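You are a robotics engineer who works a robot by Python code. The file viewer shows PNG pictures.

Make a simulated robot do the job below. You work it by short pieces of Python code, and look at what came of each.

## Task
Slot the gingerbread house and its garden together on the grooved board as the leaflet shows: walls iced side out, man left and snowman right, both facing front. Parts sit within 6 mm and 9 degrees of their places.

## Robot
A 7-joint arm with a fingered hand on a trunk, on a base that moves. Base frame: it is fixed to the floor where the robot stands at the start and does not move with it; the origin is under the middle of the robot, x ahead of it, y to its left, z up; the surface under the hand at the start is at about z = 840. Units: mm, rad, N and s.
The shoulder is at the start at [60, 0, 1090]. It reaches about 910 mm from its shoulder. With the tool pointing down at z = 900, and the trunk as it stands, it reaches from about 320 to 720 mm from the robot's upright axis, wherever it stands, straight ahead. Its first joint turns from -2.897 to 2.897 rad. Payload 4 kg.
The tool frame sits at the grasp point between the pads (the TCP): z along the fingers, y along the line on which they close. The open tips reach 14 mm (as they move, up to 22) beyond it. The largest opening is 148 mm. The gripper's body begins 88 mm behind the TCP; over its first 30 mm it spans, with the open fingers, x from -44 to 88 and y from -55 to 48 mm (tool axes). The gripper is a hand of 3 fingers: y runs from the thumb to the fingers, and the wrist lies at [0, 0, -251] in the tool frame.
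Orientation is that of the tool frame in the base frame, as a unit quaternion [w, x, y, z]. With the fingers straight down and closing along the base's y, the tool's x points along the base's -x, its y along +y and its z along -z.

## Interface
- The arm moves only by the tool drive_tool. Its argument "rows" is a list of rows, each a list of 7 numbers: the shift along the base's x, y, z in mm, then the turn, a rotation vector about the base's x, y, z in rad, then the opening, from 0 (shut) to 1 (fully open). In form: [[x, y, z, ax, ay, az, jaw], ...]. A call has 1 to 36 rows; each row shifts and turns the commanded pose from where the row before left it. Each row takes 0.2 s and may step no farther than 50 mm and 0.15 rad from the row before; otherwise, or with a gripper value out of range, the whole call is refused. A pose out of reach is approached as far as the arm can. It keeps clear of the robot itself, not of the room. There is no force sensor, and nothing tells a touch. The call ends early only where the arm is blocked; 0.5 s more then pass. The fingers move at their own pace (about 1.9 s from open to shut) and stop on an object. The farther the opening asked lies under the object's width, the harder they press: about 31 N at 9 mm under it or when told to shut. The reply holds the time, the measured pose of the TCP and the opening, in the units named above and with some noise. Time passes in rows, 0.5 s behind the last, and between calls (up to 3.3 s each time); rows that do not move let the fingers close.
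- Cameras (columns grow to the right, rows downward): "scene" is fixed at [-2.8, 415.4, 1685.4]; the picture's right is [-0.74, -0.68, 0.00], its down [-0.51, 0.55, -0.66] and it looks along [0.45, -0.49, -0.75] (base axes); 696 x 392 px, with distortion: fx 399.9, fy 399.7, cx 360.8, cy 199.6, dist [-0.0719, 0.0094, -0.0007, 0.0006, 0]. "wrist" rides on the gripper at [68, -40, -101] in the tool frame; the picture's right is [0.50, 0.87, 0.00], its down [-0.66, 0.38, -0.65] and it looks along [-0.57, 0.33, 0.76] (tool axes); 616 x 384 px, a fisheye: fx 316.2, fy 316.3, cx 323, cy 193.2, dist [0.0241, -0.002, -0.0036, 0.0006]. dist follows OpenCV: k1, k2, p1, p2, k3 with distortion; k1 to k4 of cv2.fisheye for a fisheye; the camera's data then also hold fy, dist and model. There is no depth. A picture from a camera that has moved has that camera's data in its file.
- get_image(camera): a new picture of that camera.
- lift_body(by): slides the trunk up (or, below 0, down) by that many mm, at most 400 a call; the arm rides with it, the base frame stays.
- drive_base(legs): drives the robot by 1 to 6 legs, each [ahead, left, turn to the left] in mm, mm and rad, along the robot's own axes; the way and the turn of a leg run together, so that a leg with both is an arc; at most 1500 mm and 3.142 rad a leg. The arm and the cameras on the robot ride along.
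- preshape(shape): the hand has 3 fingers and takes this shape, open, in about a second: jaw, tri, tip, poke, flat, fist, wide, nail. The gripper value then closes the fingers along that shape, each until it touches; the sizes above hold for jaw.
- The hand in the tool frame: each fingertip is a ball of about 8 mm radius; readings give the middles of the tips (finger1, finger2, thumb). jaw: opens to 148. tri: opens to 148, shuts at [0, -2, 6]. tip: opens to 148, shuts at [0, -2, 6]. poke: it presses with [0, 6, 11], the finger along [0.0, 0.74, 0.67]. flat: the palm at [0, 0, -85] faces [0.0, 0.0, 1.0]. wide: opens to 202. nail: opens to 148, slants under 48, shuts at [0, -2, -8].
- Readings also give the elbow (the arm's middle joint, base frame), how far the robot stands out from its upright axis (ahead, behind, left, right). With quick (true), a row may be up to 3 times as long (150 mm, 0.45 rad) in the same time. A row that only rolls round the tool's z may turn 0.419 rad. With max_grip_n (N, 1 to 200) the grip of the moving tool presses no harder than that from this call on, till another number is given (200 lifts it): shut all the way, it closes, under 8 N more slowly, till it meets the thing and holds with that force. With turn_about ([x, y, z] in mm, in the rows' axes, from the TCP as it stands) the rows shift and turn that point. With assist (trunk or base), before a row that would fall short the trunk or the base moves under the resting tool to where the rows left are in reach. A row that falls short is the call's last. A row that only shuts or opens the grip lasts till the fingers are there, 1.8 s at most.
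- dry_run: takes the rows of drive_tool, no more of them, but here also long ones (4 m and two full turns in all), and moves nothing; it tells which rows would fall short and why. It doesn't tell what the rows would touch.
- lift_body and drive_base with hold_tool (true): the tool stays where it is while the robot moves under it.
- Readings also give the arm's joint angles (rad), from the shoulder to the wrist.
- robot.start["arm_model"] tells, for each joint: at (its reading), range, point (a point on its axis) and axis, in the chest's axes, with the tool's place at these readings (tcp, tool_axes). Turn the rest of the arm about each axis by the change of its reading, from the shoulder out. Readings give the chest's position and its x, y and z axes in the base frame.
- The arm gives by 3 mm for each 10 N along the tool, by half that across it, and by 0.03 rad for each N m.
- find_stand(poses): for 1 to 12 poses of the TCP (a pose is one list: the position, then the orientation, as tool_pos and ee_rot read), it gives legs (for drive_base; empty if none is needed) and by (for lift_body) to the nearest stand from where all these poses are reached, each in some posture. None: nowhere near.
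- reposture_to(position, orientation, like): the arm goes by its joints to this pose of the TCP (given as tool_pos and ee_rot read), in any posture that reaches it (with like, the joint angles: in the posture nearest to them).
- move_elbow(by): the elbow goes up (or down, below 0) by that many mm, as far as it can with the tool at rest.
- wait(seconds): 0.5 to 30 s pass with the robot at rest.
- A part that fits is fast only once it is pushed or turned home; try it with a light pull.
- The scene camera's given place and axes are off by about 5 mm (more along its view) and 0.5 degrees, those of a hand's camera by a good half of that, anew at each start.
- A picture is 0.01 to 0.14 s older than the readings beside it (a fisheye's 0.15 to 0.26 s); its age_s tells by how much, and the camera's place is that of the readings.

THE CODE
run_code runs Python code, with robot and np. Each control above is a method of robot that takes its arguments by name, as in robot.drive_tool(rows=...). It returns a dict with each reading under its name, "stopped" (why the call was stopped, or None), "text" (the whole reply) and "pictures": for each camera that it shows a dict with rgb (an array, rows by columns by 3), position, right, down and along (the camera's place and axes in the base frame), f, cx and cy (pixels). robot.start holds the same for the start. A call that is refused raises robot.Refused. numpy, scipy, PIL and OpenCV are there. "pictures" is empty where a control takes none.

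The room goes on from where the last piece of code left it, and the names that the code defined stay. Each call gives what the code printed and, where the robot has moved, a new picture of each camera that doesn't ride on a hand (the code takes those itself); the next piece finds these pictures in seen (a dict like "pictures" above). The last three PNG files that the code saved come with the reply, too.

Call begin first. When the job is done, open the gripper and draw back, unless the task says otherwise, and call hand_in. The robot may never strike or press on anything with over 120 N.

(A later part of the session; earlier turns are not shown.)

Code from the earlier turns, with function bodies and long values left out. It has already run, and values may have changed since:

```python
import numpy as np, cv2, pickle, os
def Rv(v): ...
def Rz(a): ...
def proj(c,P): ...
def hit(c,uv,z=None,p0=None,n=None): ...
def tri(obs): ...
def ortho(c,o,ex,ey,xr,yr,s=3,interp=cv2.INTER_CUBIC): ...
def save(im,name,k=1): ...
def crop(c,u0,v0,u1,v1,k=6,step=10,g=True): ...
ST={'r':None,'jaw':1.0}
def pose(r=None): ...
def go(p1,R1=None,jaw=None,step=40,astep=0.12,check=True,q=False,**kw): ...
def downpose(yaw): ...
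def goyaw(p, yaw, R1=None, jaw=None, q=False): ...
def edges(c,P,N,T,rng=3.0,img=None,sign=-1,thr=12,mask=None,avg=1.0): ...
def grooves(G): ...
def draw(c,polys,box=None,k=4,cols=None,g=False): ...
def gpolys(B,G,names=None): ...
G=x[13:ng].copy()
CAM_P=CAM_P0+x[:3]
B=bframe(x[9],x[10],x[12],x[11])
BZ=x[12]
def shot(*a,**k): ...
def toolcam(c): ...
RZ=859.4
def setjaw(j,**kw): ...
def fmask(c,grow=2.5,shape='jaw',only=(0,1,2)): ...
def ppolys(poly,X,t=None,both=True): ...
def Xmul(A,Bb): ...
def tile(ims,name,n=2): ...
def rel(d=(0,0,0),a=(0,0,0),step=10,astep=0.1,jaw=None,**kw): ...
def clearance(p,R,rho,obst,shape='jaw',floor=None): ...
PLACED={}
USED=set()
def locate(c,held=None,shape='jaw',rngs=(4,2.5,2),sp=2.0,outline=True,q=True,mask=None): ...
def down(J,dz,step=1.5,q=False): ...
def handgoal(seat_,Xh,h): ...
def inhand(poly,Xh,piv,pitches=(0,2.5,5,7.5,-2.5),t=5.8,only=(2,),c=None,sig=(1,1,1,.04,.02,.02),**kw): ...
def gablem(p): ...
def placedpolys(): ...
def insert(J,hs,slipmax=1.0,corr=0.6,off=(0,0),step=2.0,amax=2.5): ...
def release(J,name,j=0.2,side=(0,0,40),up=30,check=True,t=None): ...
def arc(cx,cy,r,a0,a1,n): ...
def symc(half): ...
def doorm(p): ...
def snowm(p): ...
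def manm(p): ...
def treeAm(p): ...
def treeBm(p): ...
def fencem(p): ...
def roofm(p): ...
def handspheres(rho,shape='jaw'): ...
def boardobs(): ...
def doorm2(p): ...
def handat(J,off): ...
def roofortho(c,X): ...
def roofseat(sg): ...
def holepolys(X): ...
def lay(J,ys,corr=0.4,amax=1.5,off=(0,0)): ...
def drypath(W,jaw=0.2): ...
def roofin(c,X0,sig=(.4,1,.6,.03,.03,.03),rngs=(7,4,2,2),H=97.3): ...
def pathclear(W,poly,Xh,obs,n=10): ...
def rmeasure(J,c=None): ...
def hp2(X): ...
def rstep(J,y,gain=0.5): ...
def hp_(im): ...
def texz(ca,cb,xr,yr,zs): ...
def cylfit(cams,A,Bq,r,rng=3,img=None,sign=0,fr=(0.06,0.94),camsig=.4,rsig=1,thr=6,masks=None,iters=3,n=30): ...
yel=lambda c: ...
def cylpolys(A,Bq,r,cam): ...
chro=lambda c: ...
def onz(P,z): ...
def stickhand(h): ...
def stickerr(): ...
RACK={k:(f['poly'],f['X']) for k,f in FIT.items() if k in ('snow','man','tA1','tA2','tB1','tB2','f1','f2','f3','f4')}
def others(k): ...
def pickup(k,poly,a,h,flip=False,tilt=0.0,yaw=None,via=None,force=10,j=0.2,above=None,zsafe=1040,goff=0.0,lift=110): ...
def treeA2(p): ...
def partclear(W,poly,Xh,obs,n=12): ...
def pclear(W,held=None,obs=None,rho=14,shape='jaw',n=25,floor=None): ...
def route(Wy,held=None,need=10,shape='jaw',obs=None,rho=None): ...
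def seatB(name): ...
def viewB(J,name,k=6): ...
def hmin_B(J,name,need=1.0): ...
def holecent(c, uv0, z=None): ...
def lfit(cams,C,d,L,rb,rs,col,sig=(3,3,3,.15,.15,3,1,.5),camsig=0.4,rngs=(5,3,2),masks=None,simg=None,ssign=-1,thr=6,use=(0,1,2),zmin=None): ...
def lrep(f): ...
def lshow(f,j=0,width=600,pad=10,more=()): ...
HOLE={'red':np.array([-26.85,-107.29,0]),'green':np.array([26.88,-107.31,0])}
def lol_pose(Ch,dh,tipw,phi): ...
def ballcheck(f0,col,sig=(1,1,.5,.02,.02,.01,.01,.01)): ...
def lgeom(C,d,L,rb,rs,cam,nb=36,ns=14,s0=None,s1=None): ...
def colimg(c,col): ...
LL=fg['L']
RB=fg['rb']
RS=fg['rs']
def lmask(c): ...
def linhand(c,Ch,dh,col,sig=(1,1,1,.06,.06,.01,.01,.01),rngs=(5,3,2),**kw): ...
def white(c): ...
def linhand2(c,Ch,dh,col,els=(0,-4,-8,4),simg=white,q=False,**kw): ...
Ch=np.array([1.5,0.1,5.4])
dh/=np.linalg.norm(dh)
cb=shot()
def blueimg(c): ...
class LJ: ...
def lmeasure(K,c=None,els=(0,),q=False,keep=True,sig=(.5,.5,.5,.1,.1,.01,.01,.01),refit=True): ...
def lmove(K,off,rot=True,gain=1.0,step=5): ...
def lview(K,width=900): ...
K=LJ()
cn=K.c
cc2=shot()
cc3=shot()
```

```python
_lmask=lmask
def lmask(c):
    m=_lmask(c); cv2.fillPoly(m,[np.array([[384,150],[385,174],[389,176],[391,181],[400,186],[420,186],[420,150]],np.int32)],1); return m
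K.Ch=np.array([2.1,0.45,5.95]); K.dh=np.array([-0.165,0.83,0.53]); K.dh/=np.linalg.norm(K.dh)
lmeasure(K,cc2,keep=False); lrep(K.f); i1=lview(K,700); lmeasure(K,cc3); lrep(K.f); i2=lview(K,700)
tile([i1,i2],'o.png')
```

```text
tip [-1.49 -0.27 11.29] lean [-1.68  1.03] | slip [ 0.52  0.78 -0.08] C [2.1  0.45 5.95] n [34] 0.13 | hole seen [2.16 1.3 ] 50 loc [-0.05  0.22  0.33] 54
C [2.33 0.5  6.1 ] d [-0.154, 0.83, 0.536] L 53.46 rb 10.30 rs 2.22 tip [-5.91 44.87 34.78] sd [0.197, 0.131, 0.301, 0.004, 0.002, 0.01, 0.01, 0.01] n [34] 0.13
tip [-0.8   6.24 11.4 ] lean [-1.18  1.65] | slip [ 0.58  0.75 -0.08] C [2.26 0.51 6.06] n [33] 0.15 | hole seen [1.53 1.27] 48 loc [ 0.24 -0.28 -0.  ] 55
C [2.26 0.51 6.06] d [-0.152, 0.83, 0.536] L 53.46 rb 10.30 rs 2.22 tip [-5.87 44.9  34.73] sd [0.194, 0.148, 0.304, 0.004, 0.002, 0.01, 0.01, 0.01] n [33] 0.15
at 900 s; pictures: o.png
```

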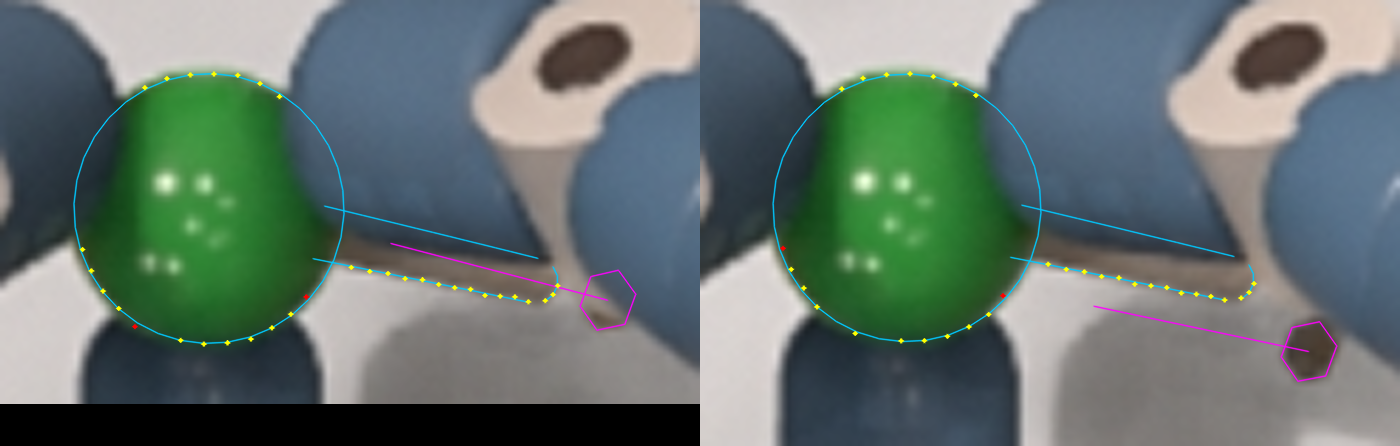

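```python
lmove(K,[0,0,11]); lmeasure(K)
for i in range(5):
    if np.abs(K.e[:2]).max()<0.45: break
    lmove(K,[0,0,11],rot=False,gain=0.8); lmeasure(K)
ims=[lview(K,600)]
for i in range(5):
    lmove(K,[0,0,2],rot=False,gain=1 if i==0 else 0.8); lmeasure(K,refit=False)
    if np.abs(K.e[:2]).max()<0.55: break
c0=K.c; print(c0['tips'].tolist())
rel([0,0,-3.5-K.e[2]],step=2); lmeasure(K,keep=False); print(K.c['tips'].tolist(),K.dC); ims.append(lview(K,600))
tile(ims+[crop(x,340,155,410,205,k=8.5,g=True) for x in (c0,K.c)],'o.png',2)
```

```text
tip [-0.56 -1.68 11.38] lean [-0.1  -1.16] | slip [-0.12 -1.01  0.02] C [2.18 0.51 6.04] n [33] 0.20 | hole seen [2.19 1.1 ] 52 loc [1.12 0.57 0.2 ] 54
tip [-0.36 -0.33 11.35] lean [-0.54 -1.73] | slip [-0.61 -0.71  0.07] C [1.88 0.48 5.9 ] n [33] 0.19 | hole seen [2.64 1.62] 58 loc [-0.48 -0.39  0.21] 56
tip [-0.32 -0.23  2.1 ] lean [-0.59 -1.71] | slip [0. 0. 0.] C [1.88 0.48 5.9 ] n [33] 0.19 | hole seen [-1.29 -1.3 ] 36 loc [-0.19 -0.53 -0.13] 55
[[13.9, 8.0, 5.3], [-13.7, 8.5, 5.8], [0.5, -14.5, 6.9]]
tip [ 0.74  0.14 -3.62] lean [-0.6  -1.67] | slip [-0.86 -0.58  0.24] C [1.88 0.48 5.9 ] n [24] 0.20 | hole seen [ 0.27 -0.36] 55 loc [ 1.04  0.81 -0.29] 53
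[[13.9, 8.0, 5.3], [-13.7, 8.5, 5.8], [0.5, -14.5, 6.9]] [ 0.05 -0.21 -0.05]
at 905 s; pictures: scene, o.png
```

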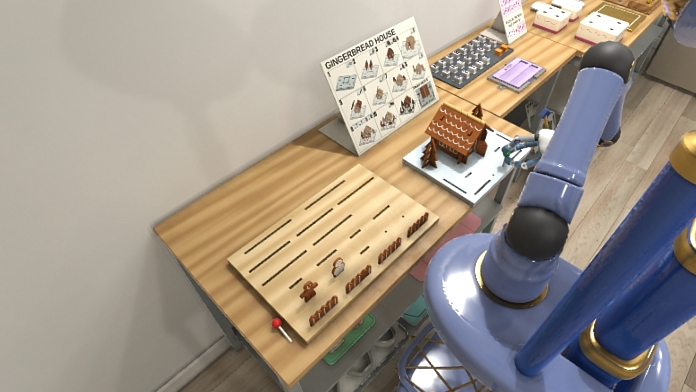

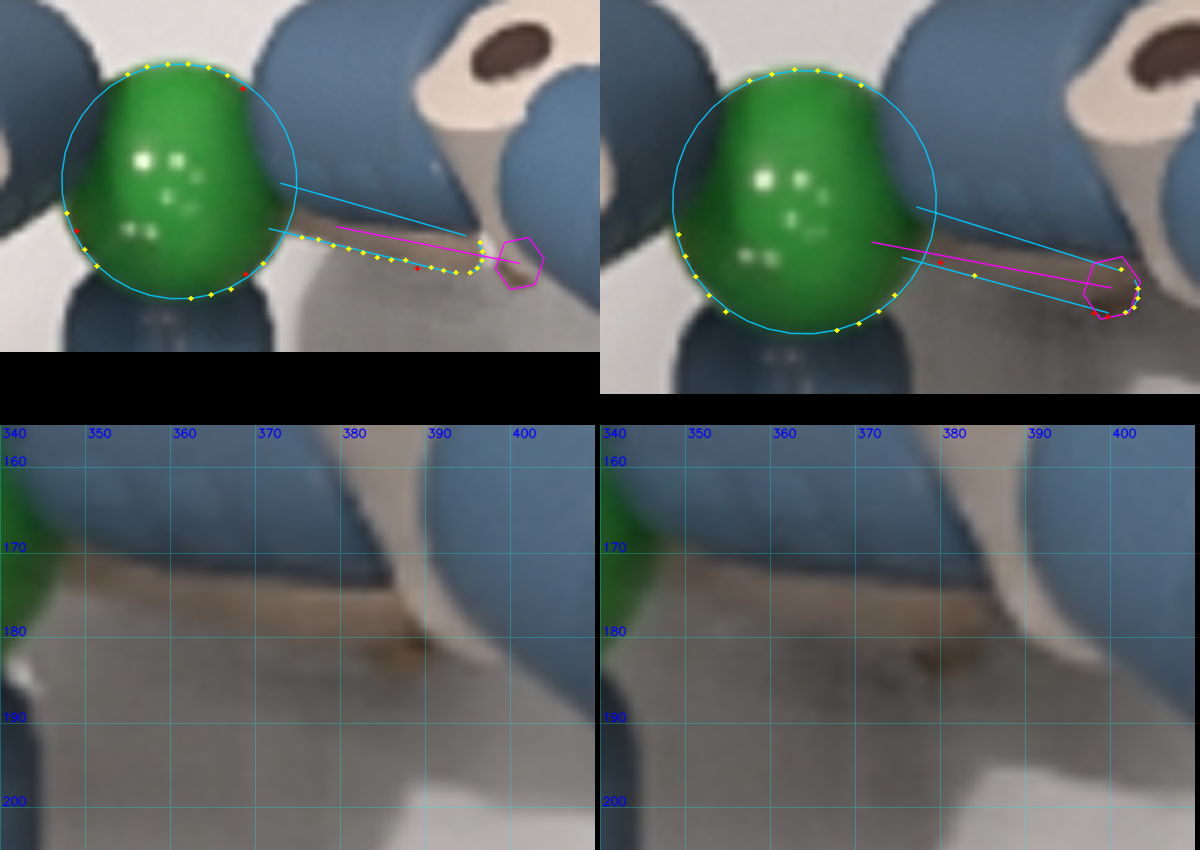

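```python
def lball(K,c=None):
    c=c or shot(); f=lfit([toolcam(c)],K.Ch,K.dh,LL,RB,RS,K.col,sig=(.8,.8,.4,.001,.001,.01,.01,.01),camsig=0,masks=[lmask(c)],rngs=(4,3,2),use=(0,),thr=4)
    lmeasure(K,c,refit=False,q=True); cc=K.c; K.b=(cc['hp']+cc['hR']@f['C']-B[0])@B[1]-HOLE[K.col]; K.dC=(cc['hR']@(f['C']-K.Ch))@B[1]
    print('ball',K.b,'depth %.2f'%(LL-K.b[2]),'shift in grip',K.dC,'hand z',round(c['hp'][2],2),'thumb',c['tips'][2]); return K.b
def lpush(K,depths,gain=0.5,smax=0.7):
    for dp in depths:
        z0=K.b[2]; lat=-K.b[:2]*gain; want=LL-dp
        rel(B[1]@np.r_[lat,want-z0],step=1.5); lball(K)
        if K.dC[2]>smax or K.b[2]-want>1.3: print('stop'); return False
    return True
lball(K,K.c if False else None); lpush(K,[6,8,10,11.5,13,14.5,16])
save(crop(K.c,295,130,415,210,k=8,g=True),'o.png')
```

```text
ball [ 1.12  1.79 49.98] depth 3.48 shift in grip [-0.19  0.12  0.15] hand z 912.9 thumb [  0.5 -14.5   6.9]
ball [ 0.57  1.32 46.99] depth 6.47 shift in grip [0.09 0.12 0.21] hand z 909.24 thumb [  0.5 -14.5   6.9]
ball [ 0.09  0.57 45.73] depth 7.73 shift in grip [0.26 0.14 0.13] hand z 908.24 thumb [  0.5 -14.5   6.9]
ball [-0.04  0.49 43.81] depth 9.65 shift in grip [0.08 0.15 0.03] hand z 906.26 thumb [  0.5 -14.5   6.9]
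ball [-0.77  0.03 43.69] depth 9.77 shift in grip [-0.05  0.66  0.9 ] hand z 905.12 thumb [ -0.1 -15.3   6.1]
stop
at 911 s; pictures: scene, o.png
```

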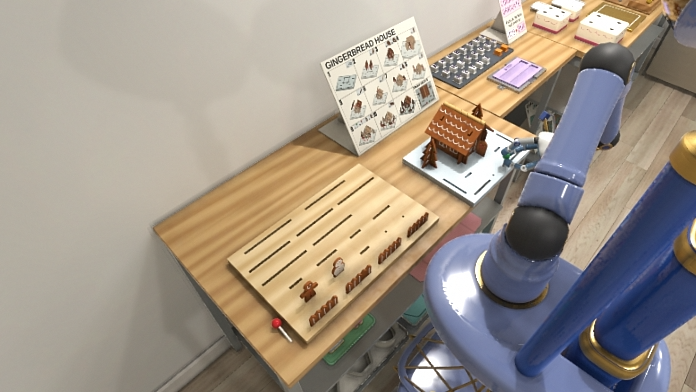

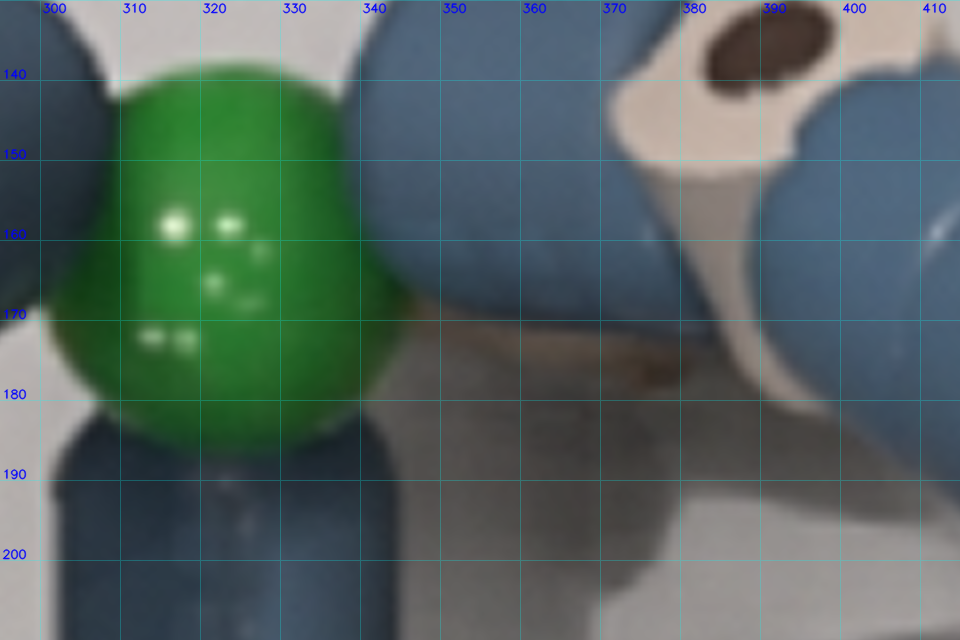

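```python
rel(B[1]@[0.5,0.3,0.7]); lball(K)
setjaw(0.27); c1=shot(); R=c1['hR']
rel(-R[:,2]*22,step=4); c2=shot(); rel(-R[:,2]*25+[0,0,-10],step=8); c3=shot(); rel([0,25,10],step=8); c4=shot()
def lstand(cams,col,simg=blueimg,ssign=1):
    hw=B[0]+B[1]@HOLE[col]; cl=[]
    for c in cams:
        m=fmask(c)
        for s in np.linspace(0,44,20): u=proj(c,hw+[0,0,s])[0]; cv2.circle(m,(int(u[0]),int(u[1])),30 if s>43 else 9,1,-1)
        cl.append(locate(c,mask=m))
    best=None
    for dx,dy in ((0,0),(4,0),(-4,0),(0,4),(0,-4)):
        C=hw+[dx,dy,43]; f=lfit(cl,C,hw-[0,0,5]-C,LL,RB,RS,col,sig=(3,3,3,.1,.1,.01,.01,.01),camsig=.25,rngs=(7,4,2),masks=[lmask(c) for c in cl],simg=simg,ssign=0,use=(0,1),zmin=BZ+2,thr=4)
        s=sum((np.abs(r)<.45).sum() for r in f['res'])
        if best is None or s>best[0]: best=(s,f)
    f=best[1]; b=(f['C']-hw)@B[1]; print('ball',b,'depth %.2f'%(LL-b[2]),'lean by ball',np.degrees(np.arctan2(b[:2],b[2]+4)),'stick',np.degrees(-(f['d']@B[1])[:2]),f['n'],'%.2f'%f['med'],f['sd'][:3]); return f
f=lstand([c1,c2,c3,c4],'green'); tile([lshow(f,j,width=480) for j in range(4)],'o.png',4)
```

```text
ball [-0.39  0.82 43.59] depth 9.87 shift in grip [-0.14  0.48  0.57] hand z 905.48 thumb [  0.2 -16.6   5.7]
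ball [-2.2   4.43 42.82] depth 10.64 lean by ball [-2.68  5.4 ] stick [-3.34  5.08] [43, 43, 49, 41] 0.13 [0.17 0.21 0.24]
at 920 s; pictures: scene, o.png
```

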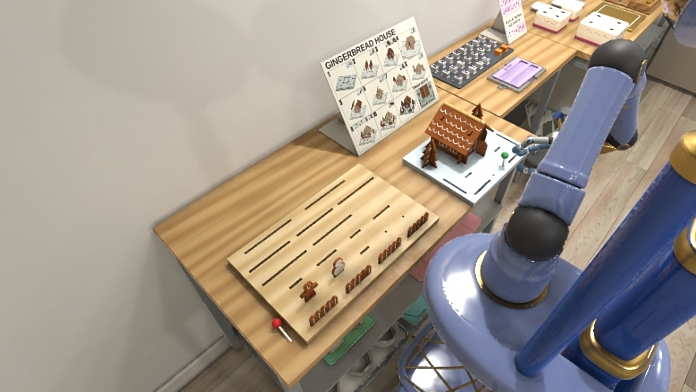

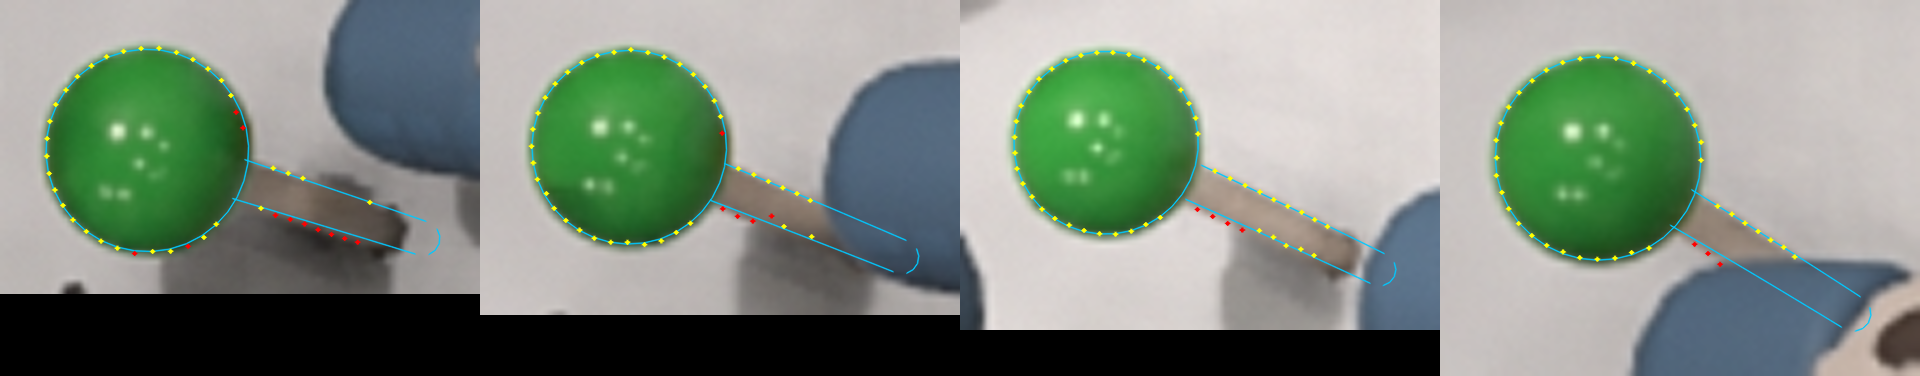

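```python
hw=B[0]+B[1]@HOLE['green']; LOLS={'green':((f['C']-B[0])@B[1],f['d']@B[1])}
LPOLY=np.array([[2.5,0],[2.5,33],[10.5,38],[10.5,50],[5,54],[-5,54],[-10.5,50],[-10.5,38],[-2.5,33],[-2.5,0]])
def addlol(nm):
    b=LOLS[nm][0]
    for i,a in enumerate((0,np.pi/2)): PLACED['lol_'+nm+str(i)]=(LPOLY,(np.array([b[0],b[1],0.]),Rz(a)))
addlol('green')
p0,R0=pose(); hr=B[0]+B[1]@HOLE['red']
route([(p0+[-10,0,50],ST['yaw'],R0),([215,-480,1000],-4.0),([230,-440,1000],-2.6),([230,-430,990],-1.2)],need=15)
DV=[]
for dx in (0,15,28):
    Rq=downpose(-1.2); Cq=hr+np.array([-dx*.5,dx*.87,0])+[0,0,135]; pq=Cq-Rq@CAM_P
    print(pq,clearance(pq,Rq,28,boardobs(),floor=BZ))
```

```text
part (1000000000.0,) hand (24.9, 'lol_green1', 0, 0.04)
rows [1, 3, 6, 9]
every row is in reach
[ 331.89 -507.    888.49] {'roofR': -10.6, 'roofL': -10.6, 'front': -9.9, 'stick': -9.9, 'wallR': -9.6}
[ 324.39 -493.95  888.49] {'stick': -10.9, 'roofR': -10.7, 'front': -10.6, 'roofL': -10.5, 'wallR': -7.5}
[ 317.89 -482.64  888.49] {'stick': -13.0, 'roofR': -10.9, 'door': -9.6, 'roofL': -6.1, 'lol_green0': -5.8}
at 928 s; pictures: scene
```

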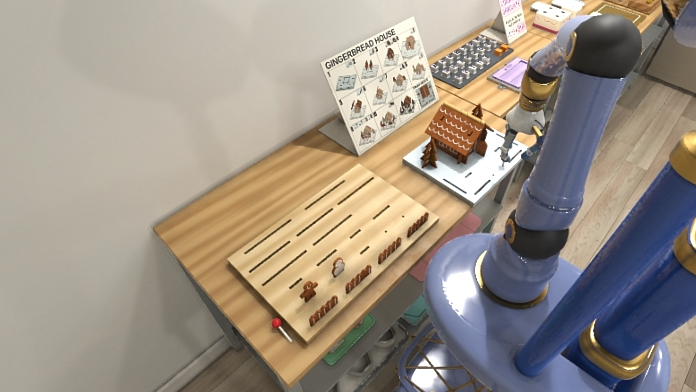

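```python
def viewpose(T,yaw,tilt,ang,dist):
    az=yaw+np.radians(30.2); h=np.array([np.cos(az),np.sin(az),0]); R=Rv(np.cross(h,[0,0,-1.])*np.radians(tilt))@downpose(yaw)
    C=np.array(T)+dist*(np.array([0,0,1.])*np.cos(np.radians(ang))-h*np.sin(np.radians(ang))); return C-R@CAM_P,R
Wv=[viewpose(hr,0.5,25,a,150) for a in (2,10,16)]
for p,R in Wv: print(p,clearance(p,R,28,boardobs(),floor=BZ))
route([([250,-410,990],-0.3),(Wv[0][0]+[0,0,50],0.5,Wv[0][1])],need=12)
for p,R in Wv: route([(p,0.5,R)],need=10); DV.append(locate(shot()))
ims=[]
for c in DV:
    u=proj(c,hr)[0]; box=(int(u[0])-12,int(u[1])-12,int(u[0])+13,int(u[1])+13); k=22
    im=cv2.resize(c['rgb'][box[1]:box[3],box[0]:box[2]].astype(np.float32),None,fx=k,fy=k,interpolation=cv2.INTER_CUBIC); lo=np.percentile(im,1); im=(np.clip((im-lo+3)/70,0,1)*255).astype(np.uint8); im2=im.copy()
    a=np.radians(np.arange(0,361,60))[:,None]
    for dp,col in ((0,(255,0,255)),(10,(0,255,0)),(12,(255,255,0)),(15,(255,0,0))):
        hx=B[0]+(HOLE['red']+[0,0,-dp]+3.28*np.hstack([np.cos(a),np.sin(a),0*a]))@B[1].T
        cv2.polylines(im2,[np.round(((proj(c,hx)-box[:2]+.5)*k-.5)*16).astype(np.int32)],False,col,1,cv2.LINE_AA,4)
    ims+=[im,im2]
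tile(ims[0::2]+ims[1::2],'o.png',3)
```

```text
[ 280.79 -435.6   878.84] {'floor': -5.8, 'roofL': 16.8, 'wallL': 30.5, 'lol_green0': 35.2, 'front': 35.4}
[ 270.02 -453.42  876.65] {'floor': -8.0, 'lol_green0': 15.2, 'roofL': 17.6, 'lol_green1': 18.3, 'door': 28.3}
[ 262.1  -466.51  873.12] {'floor': -11.6, 'lol_green0': 2.0, 'lol_green1': 3.2, 'roofL': 18.6, 'door': 28.3}
part (1000000000.0,) hand (17.7, 'roofL', 1, 1.0)
rows [2, 4]
every row is in reach
part (1000000000.0,) hand (16.8, 'roofL', 0, 1.0)
rows [1]
every row is in reach
part (1000000000.0,) hand (15.2, 'lol_green0', 0, 1.0)
rows [1]
every row is in reach
part (1000000000.0,) hand (2.0, 'lol_green0', 0, 1.0)
Traceback (most recent call last):
  File "code144", line 7, in <module>
    for p,R in Wv: route([(p,0.5,R)],need=10); DV.append(locate(shot()))
                   ~~~~~^^^^^^^^^^^^^^^^^^^^^
  File "code111", line 22, in route
    if pclear(W,held,obs,rho=rho,shape=shape)<need: raise RuntimeError('too close')
                                                    ^^^^^^^^^^^^^^^^^^^^^^^^^^^^^^^
RuntimeError: too close
at 934 s; pictures: scene
```

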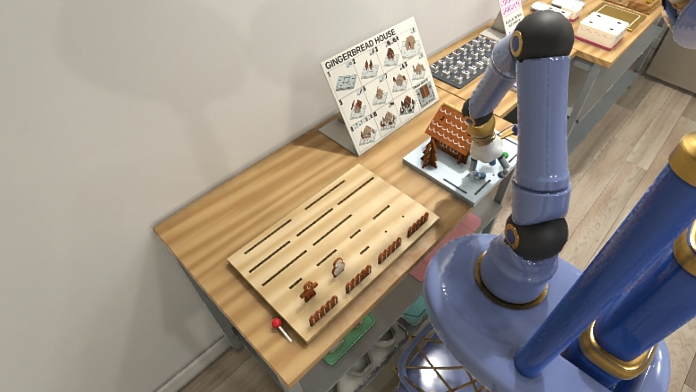

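```python
cq=shot(); print('tips',cq['tips'].tolist(),'hand',cq['hp'],'tip z',(cq['hp']+cq['tips']@cq['hR'].T)[:,2]-8-BZ)
for c in DV: print(c['hp0'],c['tips'].tolist(),c['loc']['x'],c['loc']['n'],c['loc']['med'])
rel([0,0,20],step=4); rel([0,0,70],step=15); cu=shot(); cl=locate(cu,q=False); print(cu['tips'].tolist())
pl=gpolys(B,G,[n for n in grooves(G) if n not in USED])
for k in ('roofL','front','door','wallL','treeL'): p,X=PLACED[k]; pl+=ppolys(p,Xmul(B,X),5.75)
tile([draw(cu,pl,None,1.6,cols=[(0,255,0)]*len(pl))]+[draw(x,pl[:8],None,1.6,cols=[(0,255,0)]*8) for x in [cq]],'o.png',2)
```

```text
tips [[23.9, 14.4, 6.0], [-23.8, 14.0, 6.3], [-0.4, -28.0, 5.1]] hand [ 275.19 -446.26  883.72] tip z [16.09 -0.54 17.29]
[ 282.75 -434.83  880.34] [[23.9, 14.4, 6.0], [-20.2, 11.7, 4.0], [-0.4, -28.0, 5.1]] [ 0.32  0.6   0.28 -0.    0.   -0.  ] 39 0.12049054524171542
[ 274.53 -447.03  883.32] [[23.9, 14.4, 6.0], [-23.8, 14.1, 4.7], [-0.4, -28.0, 5.1]] [ 0.79  0.4   0.23 -0.   -0.   -0.  ] 47 0.17360862477124947
loc [1.43 0.45 0.24] [-0.04 -0.02 -0.09] n 88 med 0.08 sd [0.22 0.26 0.13]
[[23.9, 14.4, 6.0], [-24.9, 14.1, 6.0], [-0.4, -28.0, 5.1]]
at 938 s; pictures: scene, o.png
```

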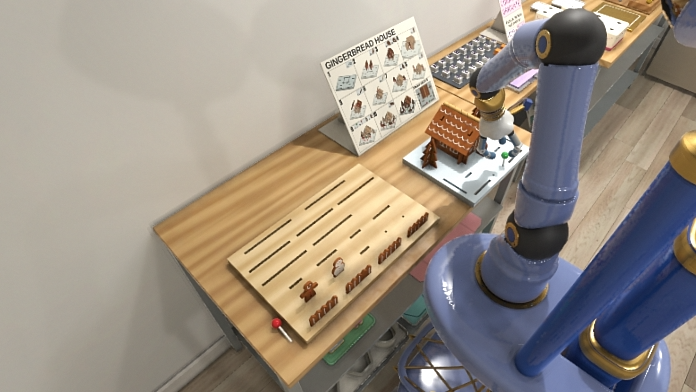

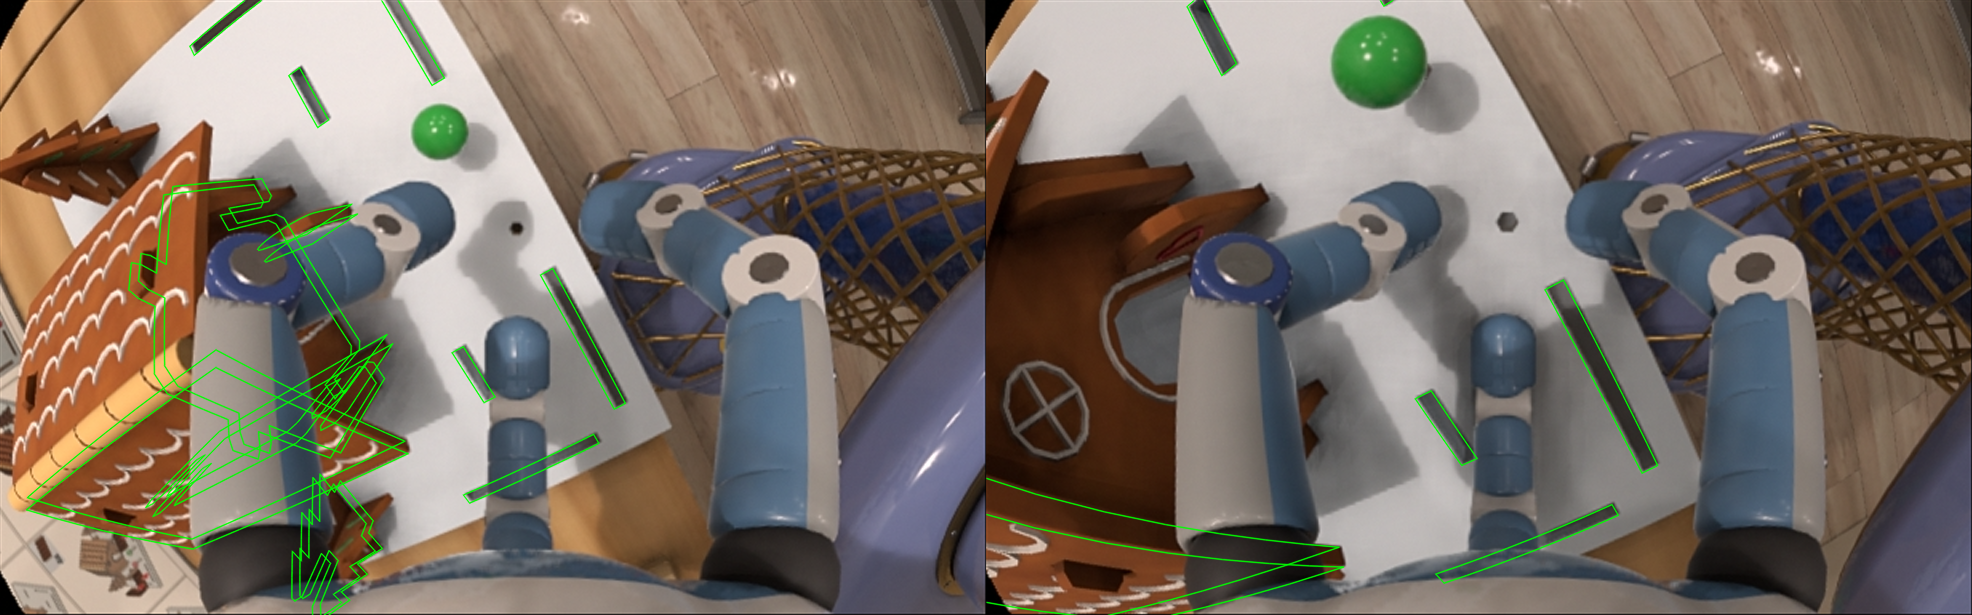

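```python
def route(Wy,held=None,need=10,shape='jaw',obs=None,rho=None,floor=None):
    W=[(np.array(w[0],float),w[2] if len(w)>2 else downpose(w[1])) for w in Wy]
    rho=rho or 8+74*ST['jaw']+(6 if held is not None else 0)
    if pclear(W,held,obs,rho=rho,shape=shape,floor=BZ if floor is None else floor)<need: raise RuntimeError('too close')
    if not drypath(W,ST['jaw']): raise RuntimeError('reach')
    for (p,R),w in zip(W,Wy):
        r=goyaw(p,w[1],R,q=True)
        if ST['r'].get('stopped'): raise RuntimeError('stopped '+str(ST['r']['stopped']))
ims=[]
for c in DV+[cl]:
    u=proj(c,hr)[0]; box=(int(u[0])-12,int(u[1])-12,int(u[0])+13,int(u[1])+13); k=22
    im=cv2.resize(c['rgb'][box[1]:box[3],box[0]:box[2]].astype(np.float32),None,fx=k,fy=k,interpolation=cv2.INTER_CUBIC); lo=np.percentile(im,1); im=(np.clip((im-lo+3)/90,0,1)*255).astype(np.uint8); im2=im.copy()
    a=np.radians(np.arange(0,361,60))[:,None]
    for dp,col in ((0,(255,0,255)),(10,(0,255,0)),(12,(255,255,0)),(15,(255,0,0))):
        hx=B[0]+(HOLE['red']+[0,0,-dp]+3.28*np.hstack([np.cos(a),np.sin(a),0*a]))@B[1].T
        cv2.polylines(im2,[np.round(((proj(c,hx)-box[:2]+.5)*k-.5)*16).astype(np.int32)],False,col,1,cv2.LINE_AA,4)
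    ims+=[im,im2]
tile(ims[0::2]+ims[1::2],'o.png',3)
```

```text
at 938 s; pictures: o.png
```

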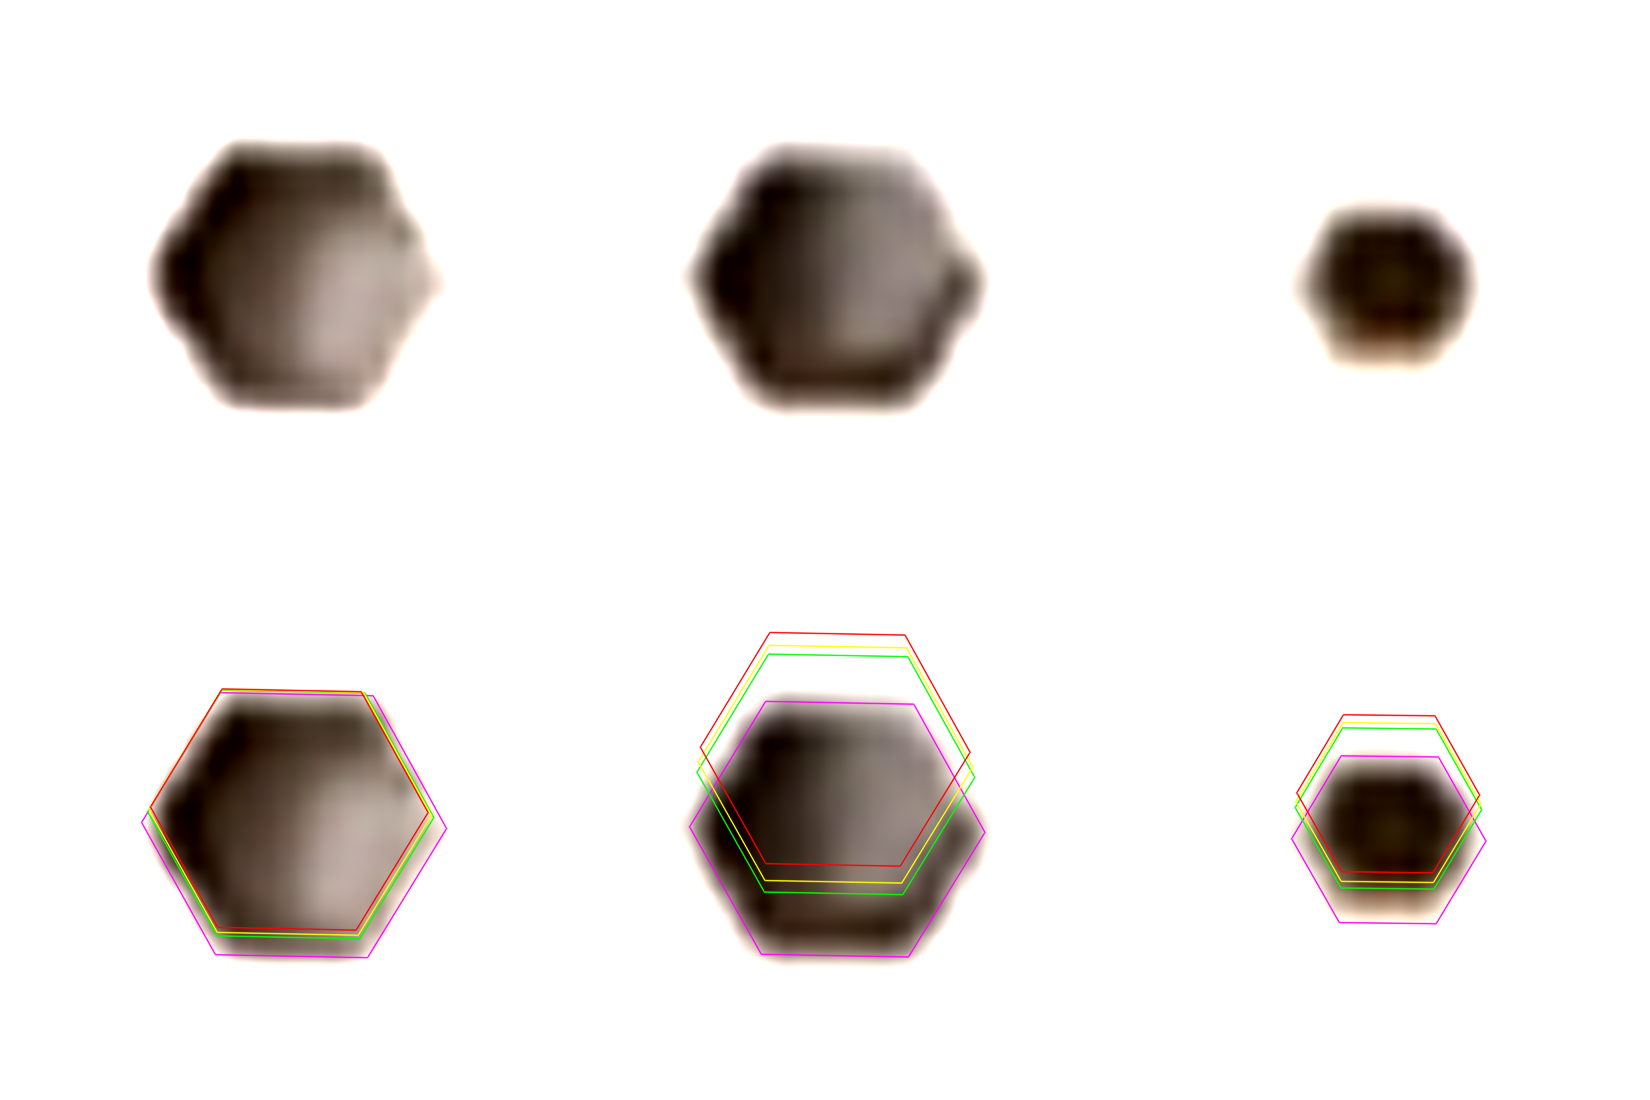

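```python
setjaw(0.5); RC=[]
route([([290,-380,1020],0.3),([380,0,1030],0.3),([380,275,990],0.0)],need=15); RC.append(shot())
route([([370,285,935],0.6)],need=15); RC.append(shot())
route([([350,290,935],-1.4)],need=15); RC.append(shot())
tile([x['rgb'] for x in RC],'o.png',3)
```

```text
part (1000000000.0,) hand (36.1, 'stick', 0, 0.04)
rows [1, 3, 5]
every row is in reach
part (1000000000.0,) hand (52.6, 'man', 0, 1.0)
rows [1]
every row is in reach
part (1000000000.0,) hand (40.5, 'f4', 0, 0.5)
rows [4]
every row is in reach
at 951 s; pictures: scene, o.png
```

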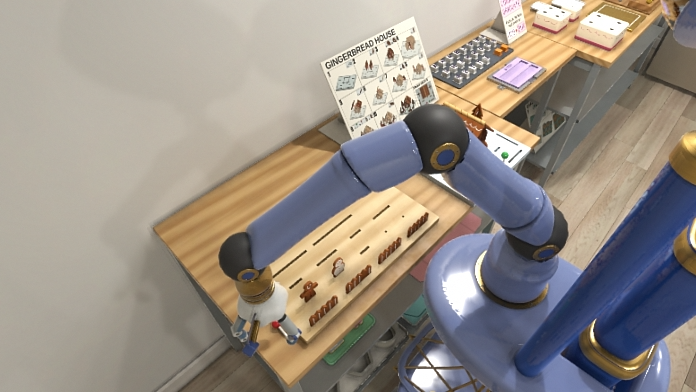

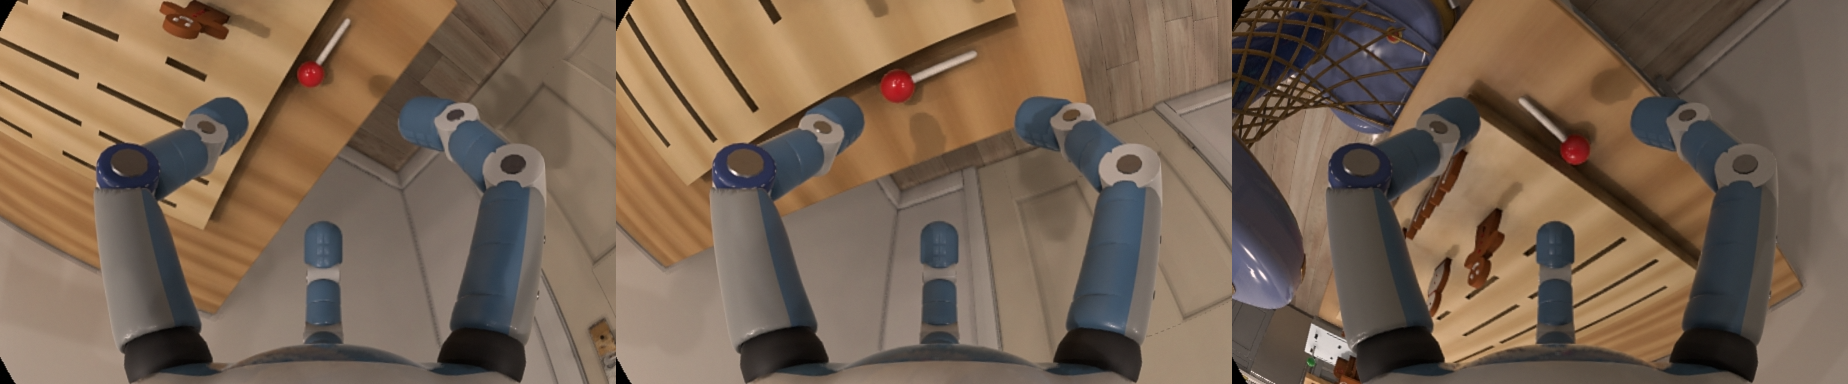

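```python
C0=tri([(RC[0],(310,74)),(RC[1],(281,86)),(RC[2],(343,150))]); T0=tri([(RC[0],(348,21)),(RC[1],(359,54)),(RC[2],(290,99))]); print(C0,T0)
fr=lfit(RC,C0[0],T0[0]-C0[0],LL,RB,RS,'red',masks=[fmask(c) for c in RC],simg=white,thr=4); lrep(fr)
ims=[]
for j,z in ((0,RZ),(1,RZ),(2,RZ),(2,841.3)):
    im=ortho(fr['cams'][j],[0,0,z],[1,0,0],[0,-1,0],(290,440),(-310,-230),s=6)
    for y in range(230,311,10): cv2.line(im,(0,(310-y)*6),(900,(310-y)*6),(0,255,255),1); cv2.putText(im,str(y),(2,(310-y)*6-2),0,.45,(0,0,255),1)
    for x in range(300,440,20): cv2.line(im,((x-290)*6,0),((x-290)*6,480),(0,255,255),1); cv2.putText(im,str(x),((x-290)*6+2,12),0,.45,(0,0,255),1)
    ims.append(im)
tile(ims,'o.png',2); tile([lshow(fr,j) for j in range(3)],'o2.png',3)
```

```text
(array([389.43, 267.99, 851.32]), [1.16, 2.56, 0.95]) (array([337.82, 272.3 , 843.27]), [1.31, 3.17, 1.42])
C [389.51 268.24 850.62] d [-0.987, 0.062, -0.145] L 53.78 rb 10.30 rs 2.38 tip [336.4  271.59 842.82] sd [0.343, 0.239, 0.734, 0.002, 0.004, 0.206, 0.046, 0.03] n [64, 64, 64] 0.14
at 951 s; pictures: o.png, o2.png
```

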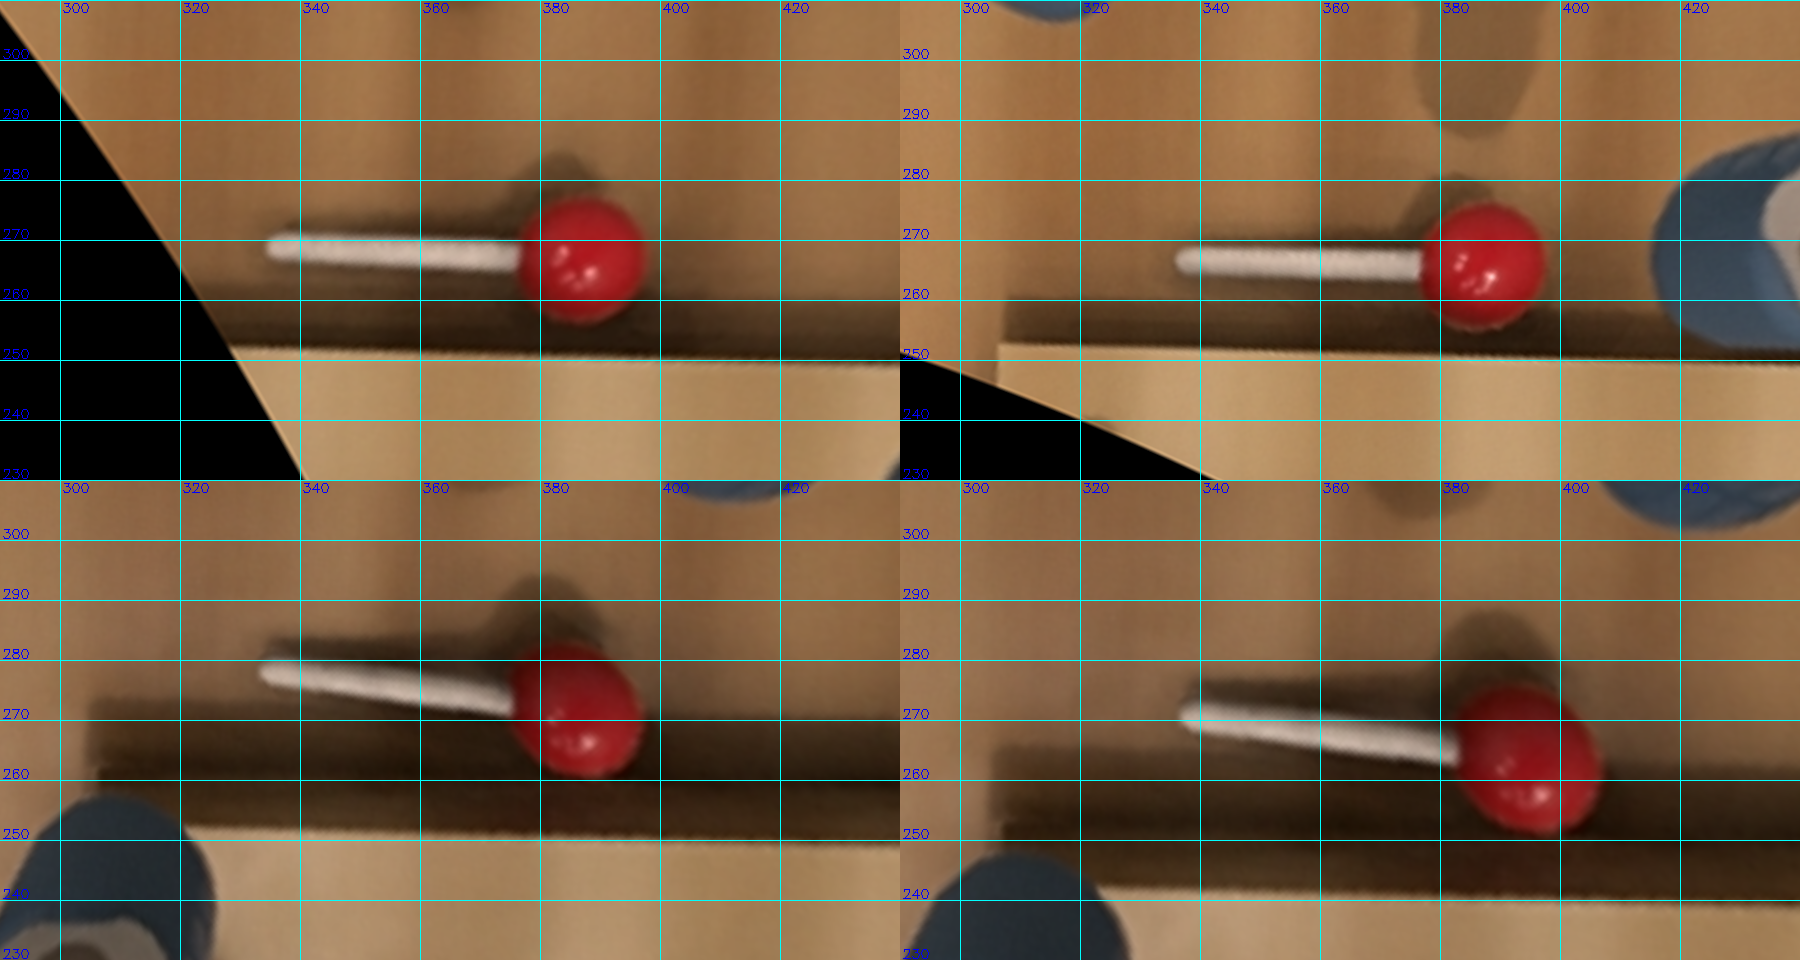

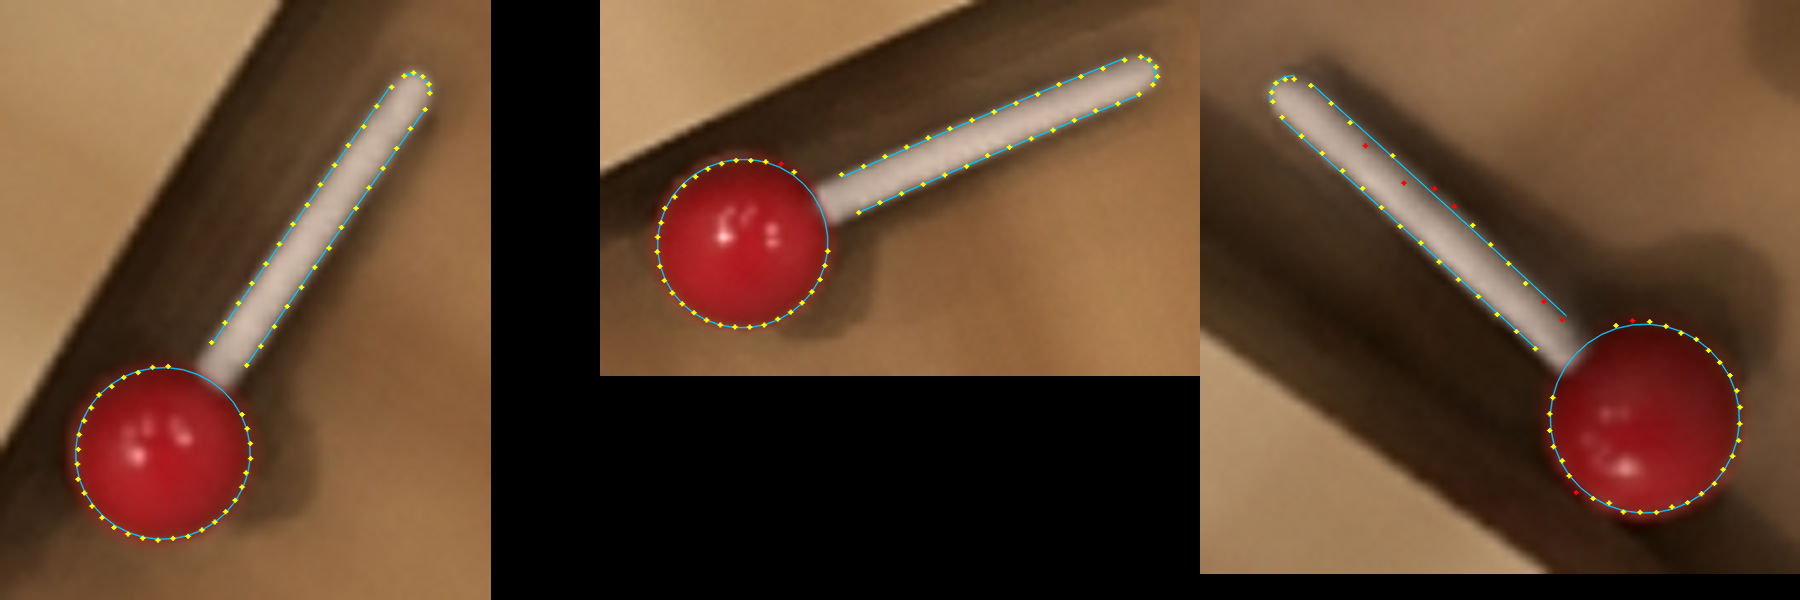

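```python
print([hit(RC[0],u,841.3).round(0).tolist() for u in ((400,62),(300,192),(215,312),(452,3))])
Cr=fr['C'].copy(); vv=Cr-np.mean([c['position'] for c in RC],0); Cr=Cr+vv/vv[2]*(851.5-Cr[2]); fr0=dict(C=Cr,d=fr['d']); print(Cr)
def rackgap(p,R,rho):
    S=handspheres(rho); P=p+S[:,:3]@R.T; dy=P[:,1]-(250.7-(P[:,0]-389)*0.026); dz=P[:,2]-RZ
    return round(float((np.hypot(np.clip(dy,0,None),np.clip(dz,0,None))-S[:,3]).min()),1)
ys=np.radians(58.5); Rs=downpose(ys); ps=Cr+[0,0.5,10.3+6]
print(rackgap(ps,Rs,17.5),rackgap(ps,Rs,14),clearance(ps,Rs,17.5,RACK,floor=841.3))
setjaw(0.125)
route([([370,285,960],-0.2),(ps+[0,0,50],ys,Rs)],need=10); go(ps+[0,0,14],Rs,step=8,q=True)
def ballcheck(f0,col,sig=(1,1,.4,.02,.02,.01,.01,.01),rngs=(5,3,2)):
    c=shot(); f=lfit([c],f0['C'],f0['d'],LL,RB,RS,col,sig=sig,camsig=0,masks=[_lmask(c)],rngs=rngs,simg=white,thr=4)
    Ch=(f['C']-c['hp'])@c['hR']; dh=f['d']@c['hR']; print('ball',f['C'],'in hand',Ch,'dir',dh.round(3).tolist(),'n',f['n'],'%.2f'%f['med'],'hand',c['hp'],'tips',c['tips'].round(1).tolist()); return c,f,Ch,dh
c,f,Ch,dh=ballcheck(fr0,'red'); tile([lshow(f,0,pad=40,width=700),c['rgb']],'o.png')
```

```text
[[[345.0, 328.0, 841.0]], [[513.0, 324.0, 841.0]], [[845.0, 321.0, 841.0]], [[278.0, 333.0, 841.0]]]
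[389.19 268.23 851.5 ]
1.6 3.3 {'floor': 12.5, 'f4': 25.9, 'man': 33.3, 'snow': 89.7, 'f3': 110.6}
part (1000000000.0,) hand (44.4, 'floor', 1, 1.0)
rows [3, 6]
every row is in reach
ball [390.23 266.4  851.37] in hand [ 1.71 -1.86 32.34] dir [0.463, 0.874, 0.149] n [38] 0.24 hand [389.57 268.67 883.73] tips [[14.6, 8.9, 5.5], [-14.9, 8.6, 6.0], [-0.4, -17.6, 5.4]]
at 959 s; pictures: scene, o.png
```

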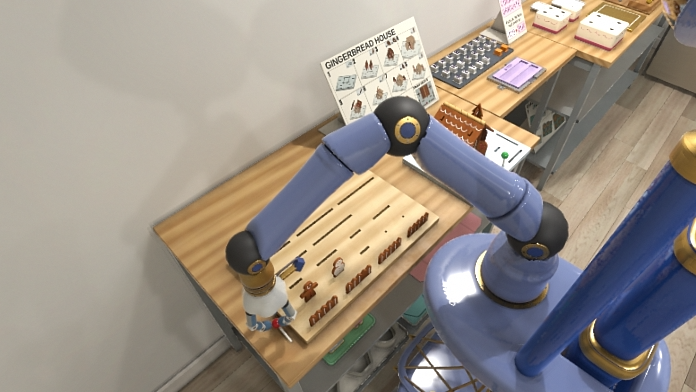

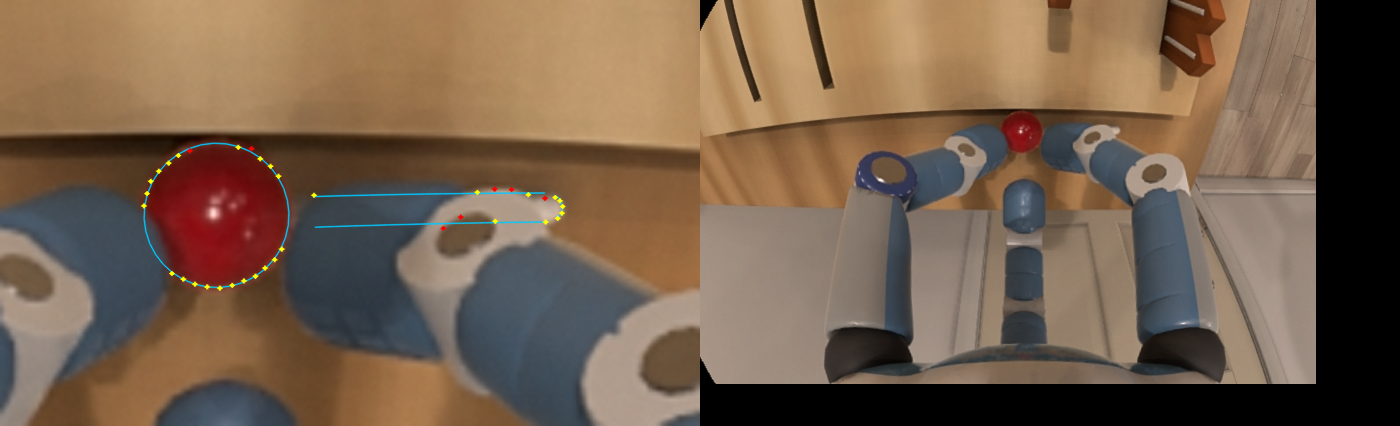

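```python
def rackedge(c):
    xs=np.r_[np.linspace(330,372,10),np.linspace(405,450,10)]; P=np.c_[xs,250.7-(xs-389)*0.026,np.full(20,RZ)]
    i,uv,nn,b=edges(c,P,np.tile([0,1.,0],(20,1)),np.tile([1.,0,0],(20,1)),6,img=c['rgb'][...,1].astype(float),sign=-1,thr=8,mask=_lmask(c))
    Q=np.array([hit(c,u,RZ).ravel() for u in uv]); return np.median(Q[:,1]+(Q[:,0]-389)*0.026),len(i)
print(rackedge(c),[rackedge(x) for x in fr['cams']])
def ballonly(c,C,col='red',zs=.3):
    f=lfit([c],C,fr['d'],LL,RB,RS,col,sig=(2,2,zs,.001,.001,.01,.01,.01),camsig=0,masks=[_lmask(c)],rngs=(6,3,2),use=(0,),thr=4); return f
for zs in (.3,3):
    f=ballonly(c,Cr,zs=zs); print(f['C'],f['sd'][:3],f['n'],f['med'])
for x in fr['cams']: f=ballonly(x,Cr); print(f['C'],f['n'])
rel([0,0,-8],step=4); c2=shot(); f=ballonly(c2,Cr); print(f['C'],c2['hp'],rackedge(c2)); tile([lshow(f,0,pad=30,width=900)],'o.png',1)
```

```text
(np.float64(249.47785169557878), 20) [(np.float64(250.56548268666288), 19), (np.float64(250.6211686605704), 20), (np.float64(250.43998775477633), 20)]
[390.23 266.34 851.49] [0.07 0.17 0.27] [23] 0.19321703024812845
[390.24 266.42 851.36] [0.07 0.36 0.58] [23] 0.19940924575761537
[389.29 268.15 851.46] [31]
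[389.26 268.02 851.38] [31]
[389.01 268.69 851.51] [31]
[389.52 267.07 851.38] [389.2  269.89 875.16] (np.float64(250.28768914683258), 20)
at 961 s; pictures: scene, o.png
```

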